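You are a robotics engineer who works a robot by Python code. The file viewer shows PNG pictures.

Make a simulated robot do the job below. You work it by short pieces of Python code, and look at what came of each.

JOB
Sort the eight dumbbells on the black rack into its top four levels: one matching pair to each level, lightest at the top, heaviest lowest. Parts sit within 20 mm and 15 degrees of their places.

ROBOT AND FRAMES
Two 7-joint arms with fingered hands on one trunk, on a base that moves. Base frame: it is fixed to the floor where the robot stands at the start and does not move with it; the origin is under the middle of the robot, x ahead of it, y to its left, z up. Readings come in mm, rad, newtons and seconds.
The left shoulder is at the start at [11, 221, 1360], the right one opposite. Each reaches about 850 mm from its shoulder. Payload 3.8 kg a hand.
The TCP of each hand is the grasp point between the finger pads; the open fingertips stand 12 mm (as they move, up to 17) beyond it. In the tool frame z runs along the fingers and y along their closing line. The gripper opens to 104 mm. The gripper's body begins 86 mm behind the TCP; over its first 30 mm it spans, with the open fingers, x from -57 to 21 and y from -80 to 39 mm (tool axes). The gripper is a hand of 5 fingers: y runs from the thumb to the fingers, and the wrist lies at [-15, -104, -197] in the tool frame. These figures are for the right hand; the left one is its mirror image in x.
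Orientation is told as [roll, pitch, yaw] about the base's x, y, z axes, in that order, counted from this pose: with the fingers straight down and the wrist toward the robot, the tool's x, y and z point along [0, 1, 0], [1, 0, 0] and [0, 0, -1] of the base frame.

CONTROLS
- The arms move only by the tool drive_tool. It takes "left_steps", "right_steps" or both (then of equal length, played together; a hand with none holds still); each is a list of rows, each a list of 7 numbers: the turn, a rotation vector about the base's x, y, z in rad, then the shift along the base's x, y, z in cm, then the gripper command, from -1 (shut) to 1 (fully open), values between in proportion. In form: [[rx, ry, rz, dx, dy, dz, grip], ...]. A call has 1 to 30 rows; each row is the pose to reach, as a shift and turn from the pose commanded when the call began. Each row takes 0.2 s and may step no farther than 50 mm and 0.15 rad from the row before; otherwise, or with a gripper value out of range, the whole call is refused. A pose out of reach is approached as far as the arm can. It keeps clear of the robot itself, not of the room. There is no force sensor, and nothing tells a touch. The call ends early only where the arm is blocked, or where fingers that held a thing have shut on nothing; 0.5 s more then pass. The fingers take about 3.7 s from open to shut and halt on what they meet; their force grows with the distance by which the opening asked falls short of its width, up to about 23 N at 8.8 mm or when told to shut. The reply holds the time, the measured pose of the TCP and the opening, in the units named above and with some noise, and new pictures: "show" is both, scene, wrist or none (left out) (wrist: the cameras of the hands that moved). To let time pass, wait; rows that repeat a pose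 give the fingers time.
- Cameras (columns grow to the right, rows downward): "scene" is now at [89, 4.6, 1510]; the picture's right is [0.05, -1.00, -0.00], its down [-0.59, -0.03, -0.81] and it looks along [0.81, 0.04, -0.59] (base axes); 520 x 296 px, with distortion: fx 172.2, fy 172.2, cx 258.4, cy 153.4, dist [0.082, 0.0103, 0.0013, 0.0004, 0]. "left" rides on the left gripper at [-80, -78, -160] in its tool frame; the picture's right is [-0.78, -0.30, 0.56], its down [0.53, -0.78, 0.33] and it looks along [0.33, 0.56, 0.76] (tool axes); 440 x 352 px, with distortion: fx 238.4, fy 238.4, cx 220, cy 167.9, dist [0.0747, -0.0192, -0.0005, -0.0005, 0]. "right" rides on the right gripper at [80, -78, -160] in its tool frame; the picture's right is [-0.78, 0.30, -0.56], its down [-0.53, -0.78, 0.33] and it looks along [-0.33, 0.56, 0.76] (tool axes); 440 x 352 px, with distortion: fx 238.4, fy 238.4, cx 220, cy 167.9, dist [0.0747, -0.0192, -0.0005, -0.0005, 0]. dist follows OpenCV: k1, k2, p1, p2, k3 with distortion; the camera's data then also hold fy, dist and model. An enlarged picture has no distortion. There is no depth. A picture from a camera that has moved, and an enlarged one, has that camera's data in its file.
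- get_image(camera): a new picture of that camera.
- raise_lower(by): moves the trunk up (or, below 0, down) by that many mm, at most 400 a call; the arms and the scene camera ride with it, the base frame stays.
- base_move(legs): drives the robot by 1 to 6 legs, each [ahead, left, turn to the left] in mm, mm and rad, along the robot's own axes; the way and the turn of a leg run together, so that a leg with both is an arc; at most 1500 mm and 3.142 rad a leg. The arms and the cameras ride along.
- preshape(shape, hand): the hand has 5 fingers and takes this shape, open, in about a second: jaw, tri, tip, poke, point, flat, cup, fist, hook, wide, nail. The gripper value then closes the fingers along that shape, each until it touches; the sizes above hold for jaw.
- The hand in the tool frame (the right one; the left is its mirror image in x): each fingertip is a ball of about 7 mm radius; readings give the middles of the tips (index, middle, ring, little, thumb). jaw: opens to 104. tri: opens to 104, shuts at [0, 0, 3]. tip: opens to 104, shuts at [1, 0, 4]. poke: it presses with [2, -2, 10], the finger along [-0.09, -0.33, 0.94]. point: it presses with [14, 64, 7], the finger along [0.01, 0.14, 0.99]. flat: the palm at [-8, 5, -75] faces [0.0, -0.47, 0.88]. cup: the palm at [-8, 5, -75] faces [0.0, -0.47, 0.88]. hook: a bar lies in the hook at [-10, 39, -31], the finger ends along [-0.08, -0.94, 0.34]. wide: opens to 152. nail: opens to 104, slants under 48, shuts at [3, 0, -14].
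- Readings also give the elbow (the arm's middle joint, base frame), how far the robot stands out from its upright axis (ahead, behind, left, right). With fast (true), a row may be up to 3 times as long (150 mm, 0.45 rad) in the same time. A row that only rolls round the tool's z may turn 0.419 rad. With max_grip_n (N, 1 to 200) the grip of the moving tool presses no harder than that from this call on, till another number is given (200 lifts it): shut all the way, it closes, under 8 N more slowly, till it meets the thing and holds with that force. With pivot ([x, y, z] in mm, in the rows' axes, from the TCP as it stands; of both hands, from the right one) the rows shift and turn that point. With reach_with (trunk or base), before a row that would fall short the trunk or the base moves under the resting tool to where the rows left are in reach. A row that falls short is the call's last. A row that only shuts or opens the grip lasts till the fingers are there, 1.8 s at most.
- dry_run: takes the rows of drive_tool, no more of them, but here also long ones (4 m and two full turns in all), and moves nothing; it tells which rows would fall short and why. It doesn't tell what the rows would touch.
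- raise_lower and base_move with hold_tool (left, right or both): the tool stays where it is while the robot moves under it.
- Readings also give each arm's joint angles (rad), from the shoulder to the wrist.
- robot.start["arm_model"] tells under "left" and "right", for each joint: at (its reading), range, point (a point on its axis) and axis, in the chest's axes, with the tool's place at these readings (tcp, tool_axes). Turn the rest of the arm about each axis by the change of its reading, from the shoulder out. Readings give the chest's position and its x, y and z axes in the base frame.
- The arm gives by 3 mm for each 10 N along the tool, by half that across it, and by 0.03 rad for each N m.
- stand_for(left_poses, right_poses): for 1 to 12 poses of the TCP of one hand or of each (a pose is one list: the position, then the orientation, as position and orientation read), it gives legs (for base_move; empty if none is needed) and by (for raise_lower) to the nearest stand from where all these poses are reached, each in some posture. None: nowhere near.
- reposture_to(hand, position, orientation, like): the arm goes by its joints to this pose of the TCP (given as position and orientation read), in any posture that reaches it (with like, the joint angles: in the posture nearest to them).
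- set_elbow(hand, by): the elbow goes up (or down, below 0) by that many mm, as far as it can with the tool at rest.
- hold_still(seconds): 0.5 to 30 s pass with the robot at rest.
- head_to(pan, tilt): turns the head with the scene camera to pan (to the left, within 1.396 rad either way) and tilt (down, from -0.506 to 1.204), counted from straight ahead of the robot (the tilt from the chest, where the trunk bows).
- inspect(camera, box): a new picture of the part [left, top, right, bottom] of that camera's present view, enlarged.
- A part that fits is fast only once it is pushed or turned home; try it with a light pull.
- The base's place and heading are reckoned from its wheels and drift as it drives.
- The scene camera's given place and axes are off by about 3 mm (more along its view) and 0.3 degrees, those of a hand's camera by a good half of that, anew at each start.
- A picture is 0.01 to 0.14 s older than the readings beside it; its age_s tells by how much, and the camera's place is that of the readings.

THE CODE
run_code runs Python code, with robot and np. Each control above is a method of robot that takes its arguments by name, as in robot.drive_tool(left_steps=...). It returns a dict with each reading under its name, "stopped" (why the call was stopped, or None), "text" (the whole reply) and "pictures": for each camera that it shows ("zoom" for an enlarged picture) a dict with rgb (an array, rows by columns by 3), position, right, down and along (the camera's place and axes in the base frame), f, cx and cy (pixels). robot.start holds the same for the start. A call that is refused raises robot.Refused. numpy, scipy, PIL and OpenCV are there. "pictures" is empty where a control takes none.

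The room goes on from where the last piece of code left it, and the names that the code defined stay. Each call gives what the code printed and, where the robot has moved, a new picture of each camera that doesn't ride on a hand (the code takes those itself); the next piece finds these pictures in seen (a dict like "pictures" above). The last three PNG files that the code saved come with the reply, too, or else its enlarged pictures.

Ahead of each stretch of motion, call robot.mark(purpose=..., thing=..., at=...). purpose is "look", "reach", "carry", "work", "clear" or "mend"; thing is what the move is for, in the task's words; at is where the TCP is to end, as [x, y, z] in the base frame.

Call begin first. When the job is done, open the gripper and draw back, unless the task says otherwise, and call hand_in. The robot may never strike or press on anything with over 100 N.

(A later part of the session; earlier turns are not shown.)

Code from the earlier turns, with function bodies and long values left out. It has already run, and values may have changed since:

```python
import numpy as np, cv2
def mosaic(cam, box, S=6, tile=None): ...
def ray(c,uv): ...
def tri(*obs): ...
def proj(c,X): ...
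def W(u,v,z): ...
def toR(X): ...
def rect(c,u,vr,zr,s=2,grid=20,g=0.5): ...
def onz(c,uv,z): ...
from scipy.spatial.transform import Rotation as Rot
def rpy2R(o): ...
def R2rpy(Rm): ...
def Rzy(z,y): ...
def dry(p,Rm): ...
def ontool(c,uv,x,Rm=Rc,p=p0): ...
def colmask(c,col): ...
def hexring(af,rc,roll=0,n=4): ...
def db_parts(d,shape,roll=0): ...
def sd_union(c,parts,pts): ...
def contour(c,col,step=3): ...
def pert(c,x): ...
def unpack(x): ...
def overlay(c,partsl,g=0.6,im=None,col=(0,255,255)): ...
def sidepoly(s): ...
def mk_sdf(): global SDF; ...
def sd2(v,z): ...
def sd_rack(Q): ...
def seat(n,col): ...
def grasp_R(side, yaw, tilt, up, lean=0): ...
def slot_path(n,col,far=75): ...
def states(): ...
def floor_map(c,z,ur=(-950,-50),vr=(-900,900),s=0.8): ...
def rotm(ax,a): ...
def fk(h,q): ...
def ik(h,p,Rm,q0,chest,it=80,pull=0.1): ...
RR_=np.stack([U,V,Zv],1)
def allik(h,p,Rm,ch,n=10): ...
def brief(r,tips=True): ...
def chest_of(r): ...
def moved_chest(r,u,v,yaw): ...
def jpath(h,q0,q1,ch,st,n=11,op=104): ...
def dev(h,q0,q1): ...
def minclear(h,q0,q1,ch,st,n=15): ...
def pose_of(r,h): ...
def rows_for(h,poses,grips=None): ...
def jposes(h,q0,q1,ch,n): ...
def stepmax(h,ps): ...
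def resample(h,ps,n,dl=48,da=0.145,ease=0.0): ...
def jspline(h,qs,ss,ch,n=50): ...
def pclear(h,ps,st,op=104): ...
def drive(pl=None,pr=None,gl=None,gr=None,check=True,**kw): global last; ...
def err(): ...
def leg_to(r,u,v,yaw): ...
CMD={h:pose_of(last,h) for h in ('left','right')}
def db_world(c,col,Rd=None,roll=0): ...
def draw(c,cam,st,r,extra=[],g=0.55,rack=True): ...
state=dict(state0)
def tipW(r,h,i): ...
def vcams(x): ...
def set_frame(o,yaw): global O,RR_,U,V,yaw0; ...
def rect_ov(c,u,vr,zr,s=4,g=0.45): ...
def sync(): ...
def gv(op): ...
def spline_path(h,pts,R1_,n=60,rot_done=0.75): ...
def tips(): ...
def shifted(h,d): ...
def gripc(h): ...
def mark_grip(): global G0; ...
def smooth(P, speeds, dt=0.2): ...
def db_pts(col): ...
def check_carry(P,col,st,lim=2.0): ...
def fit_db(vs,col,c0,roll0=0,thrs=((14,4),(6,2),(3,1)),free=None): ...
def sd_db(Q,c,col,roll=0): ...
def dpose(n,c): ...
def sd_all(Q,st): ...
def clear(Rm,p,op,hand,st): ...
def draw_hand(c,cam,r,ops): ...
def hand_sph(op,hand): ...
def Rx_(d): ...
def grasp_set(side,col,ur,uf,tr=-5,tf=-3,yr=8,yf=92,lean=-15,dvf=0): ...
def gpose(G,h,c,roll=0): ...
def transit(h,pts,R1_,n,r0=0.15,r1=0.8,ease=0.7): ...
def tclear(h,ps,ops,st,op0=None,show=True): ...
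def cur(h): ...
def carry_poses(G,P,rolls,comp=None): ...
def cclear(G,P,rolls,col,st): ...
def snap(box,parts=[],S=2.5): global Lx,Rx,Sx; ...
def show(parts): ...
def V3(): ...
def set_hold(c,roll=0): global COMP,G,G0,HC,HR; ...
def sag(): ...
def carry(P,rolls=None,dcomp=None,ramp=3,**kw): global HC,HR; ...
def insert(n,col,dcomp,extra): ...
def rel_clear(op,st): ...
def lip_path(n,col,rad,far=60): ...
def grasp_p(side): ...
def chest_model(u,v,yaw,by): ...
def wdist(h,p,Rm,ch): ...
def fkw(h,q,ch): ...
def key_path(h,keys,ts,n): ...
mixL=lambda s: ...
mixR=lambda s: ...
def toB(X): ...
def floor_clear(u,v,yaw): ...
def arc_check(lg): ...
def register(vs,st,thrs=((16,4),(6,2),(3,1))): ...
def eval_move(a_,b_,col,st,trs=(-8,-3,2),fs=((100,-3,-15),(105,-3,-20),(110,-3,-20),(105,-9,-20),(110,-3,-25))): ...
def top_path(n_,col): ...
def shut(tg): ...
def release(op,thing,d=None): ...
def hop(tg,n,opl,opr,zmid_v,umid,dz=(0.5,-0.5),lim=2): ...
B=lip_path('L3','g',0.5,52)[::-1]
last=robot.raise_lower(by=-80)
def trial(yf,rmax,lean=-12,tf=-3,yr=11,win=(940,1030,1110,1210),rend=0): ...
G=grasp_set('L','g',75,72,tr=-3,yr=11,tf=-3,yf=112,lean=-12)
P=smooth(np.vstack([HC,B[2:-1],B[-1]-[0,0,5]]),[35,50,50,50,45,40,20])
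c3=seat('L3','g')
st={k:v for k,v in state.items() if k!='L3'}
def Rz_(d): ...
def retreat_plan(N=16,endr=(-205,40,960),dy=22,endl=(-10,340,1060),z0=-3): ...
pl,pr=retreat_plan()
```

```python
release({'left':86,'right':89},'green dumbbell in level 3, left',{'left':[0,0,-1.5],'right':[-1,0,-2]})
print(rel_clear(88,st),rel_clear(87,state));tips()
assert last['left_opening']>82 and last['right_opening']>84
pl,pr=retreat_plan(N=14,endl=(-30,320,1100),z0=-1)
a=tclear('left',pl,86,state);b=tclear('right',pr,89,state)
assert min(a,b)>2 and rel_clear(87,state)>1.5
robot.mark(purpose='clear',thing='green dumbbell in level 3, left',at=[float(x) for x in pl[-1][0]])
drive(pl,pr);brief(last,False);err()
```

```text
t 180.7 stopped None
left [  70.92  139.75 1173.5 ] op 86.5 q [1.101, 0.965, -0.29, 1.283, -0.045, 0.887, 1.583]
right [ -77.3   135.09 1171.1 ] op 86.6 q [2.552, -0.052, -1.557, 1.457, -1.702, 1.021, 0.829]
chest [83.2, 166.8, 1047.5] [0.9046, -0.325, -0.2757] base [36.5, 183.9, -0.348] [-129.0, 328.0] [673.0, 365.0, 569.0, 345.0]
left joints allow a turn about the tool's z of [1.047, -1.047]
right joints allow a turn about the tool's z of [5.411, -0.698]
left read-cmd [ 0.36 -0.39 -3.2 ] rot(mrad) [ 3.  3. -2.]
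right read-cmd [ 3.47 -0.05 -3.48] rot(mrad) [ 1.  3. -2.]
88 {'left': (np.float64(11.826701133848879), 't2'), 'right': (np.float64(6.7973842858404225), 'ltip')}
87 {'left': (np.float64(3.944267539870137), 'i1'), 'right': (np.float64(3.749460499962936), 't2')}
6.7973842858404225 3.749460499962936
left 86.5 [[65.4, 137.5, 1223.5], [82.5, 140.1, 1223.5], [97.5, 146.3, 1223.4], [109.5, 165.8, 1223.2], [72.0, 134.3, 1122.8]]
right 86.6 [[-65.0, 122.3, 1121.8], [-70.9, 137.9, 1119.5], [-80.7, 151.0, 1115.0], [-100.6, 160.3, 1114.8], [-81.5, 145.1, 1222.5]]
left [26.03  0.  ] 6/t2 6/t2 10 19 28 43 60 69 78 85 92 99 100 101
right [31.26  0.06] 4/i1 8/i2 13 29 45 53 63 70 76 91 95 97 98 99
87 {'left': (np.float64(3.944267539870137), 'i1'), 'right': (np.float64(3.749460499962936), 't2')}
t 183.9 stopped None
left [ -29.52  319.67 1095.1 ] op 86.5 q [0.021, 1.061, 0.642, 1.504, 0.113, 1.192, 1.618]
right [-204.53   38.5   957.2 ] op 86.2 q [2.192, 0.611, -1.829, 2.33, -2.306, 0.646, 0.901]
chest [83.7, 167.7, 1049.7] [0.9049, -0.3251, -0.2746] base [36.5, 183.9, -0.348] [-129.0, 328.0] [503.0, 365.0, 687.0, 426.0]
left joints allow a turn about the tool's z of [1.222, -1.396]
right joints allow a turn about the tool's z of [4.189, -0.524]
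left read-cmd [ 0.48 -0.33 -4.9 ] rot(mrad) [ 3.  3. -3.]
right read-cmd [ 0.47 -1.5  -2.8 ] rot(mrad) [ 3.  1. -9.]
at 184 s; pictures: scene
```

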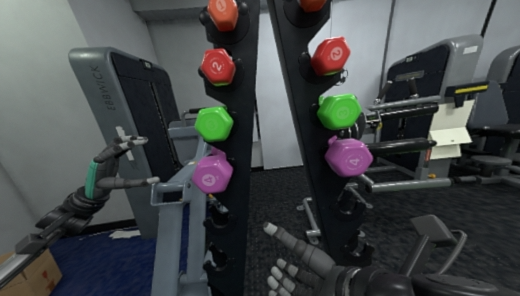

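```python
parts=[P for n,col in state.items() for P in db_world(seat(n,col),col)]
snap([170,0,400,230],parts)
for n,col in sorted(state.items(),key=lambda a:a[0][::-1]):
    try:
        x,_=fit_db(V3() if n[0]=='L' else [(Sx,'scene')],col,seat(n,col),0);print('   ',n,'off',np.round(x[:3]-seat(n,col),1))
    except Exception as e: print(n,'fit failed',e)
```

```text
o centre [  -1.87   81.54 1364.78] yaw,pitch,roll [ 1.17 -0.21 -1.22] n [79, 71, 0] rms 0.82
    L1 off [-1.9 -0.1 -0.1]
o centre [  -5.32  -79.26 1387.34] yaw,pitch,roll [ 6.11 -9.82 22.15] n [37] rms 1.39
    R1 off [-5.3  1.5 11.5]
r centre [  -3.57  105.28 1278.34] yaw,pitch,roll [ 0.58 -0.68 -0.43] n [119, 72] rms 0.86
    L2 off [-3.6 -1.6  0.6]
r centre [  -0.21 -114.2  1270.29] yaw,pitch,roll [-3.47  0.03  0.47] n [107] rms 0.8
    R2 off [-0.2 -6.4 -1.9]
g centre [  -2.84  135.35 1174.13] yaw,pitch,roll [ 1.46  0.09 -0.57] n [159, 97] rms 0.88
    L3 off [-2.8 -0.   0.2]
g centre [  11.75 -135.11 1166.17] yaw,pitch,roll [ 1.55  0.09 -0.08] n [138] rms 0.86
    R3 off [11.7 -5.4 -1.7]
p centre [  -1.2   156.89 1063.1 ] yaw,pitch,roll [-0.48 -0.17  0.81] n [184, 149, 83] rms 0.93
    L4 off [-1.2 -0.4  1.5]
p centre [   9.45 -157.01 1064.26] yaw,pitch,roll [ 1.16 -4.9  -1.23] n [178] rms 0.89
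    R4 off [ 9.5 -5.2 -0.1]
at 184 s; pictures: a.png, b.png
```

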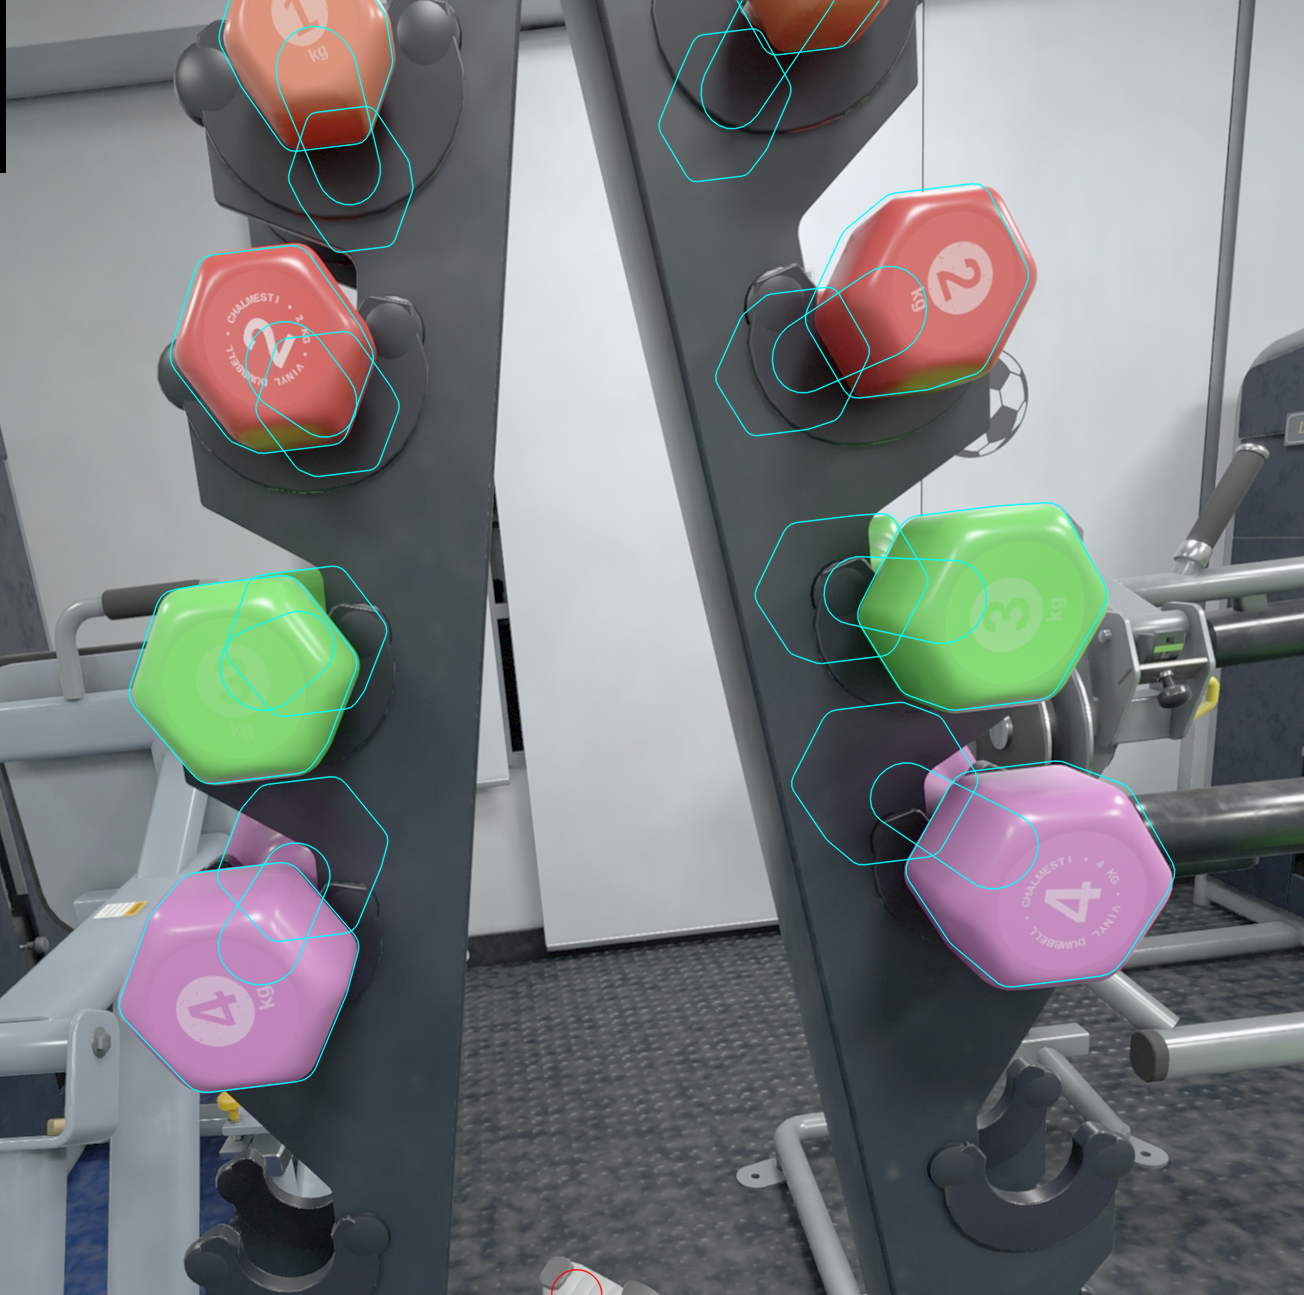

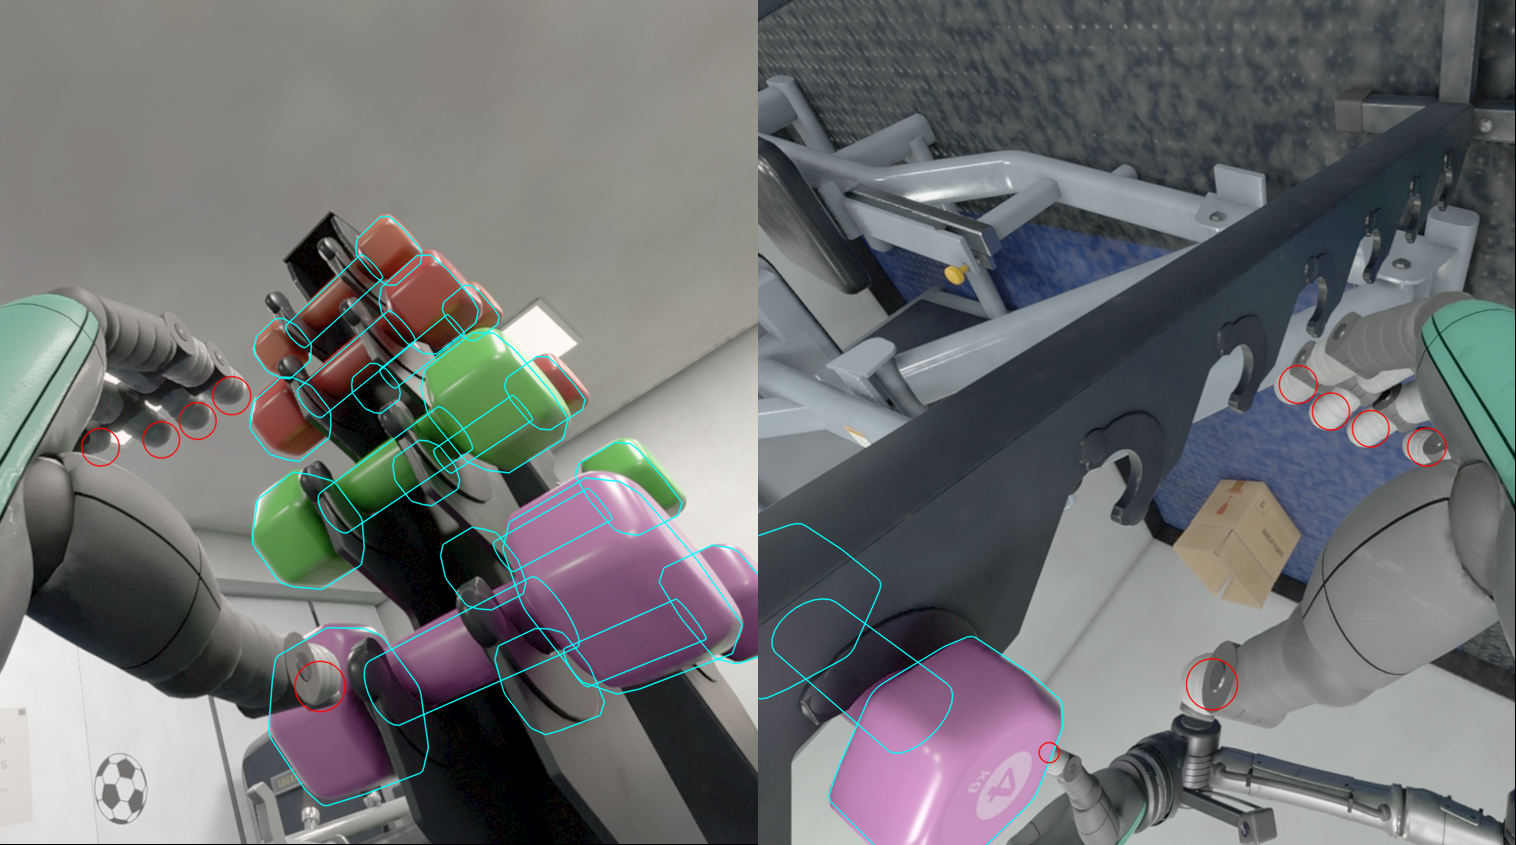

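Request:
hand_in()

```text
Handed in.
```

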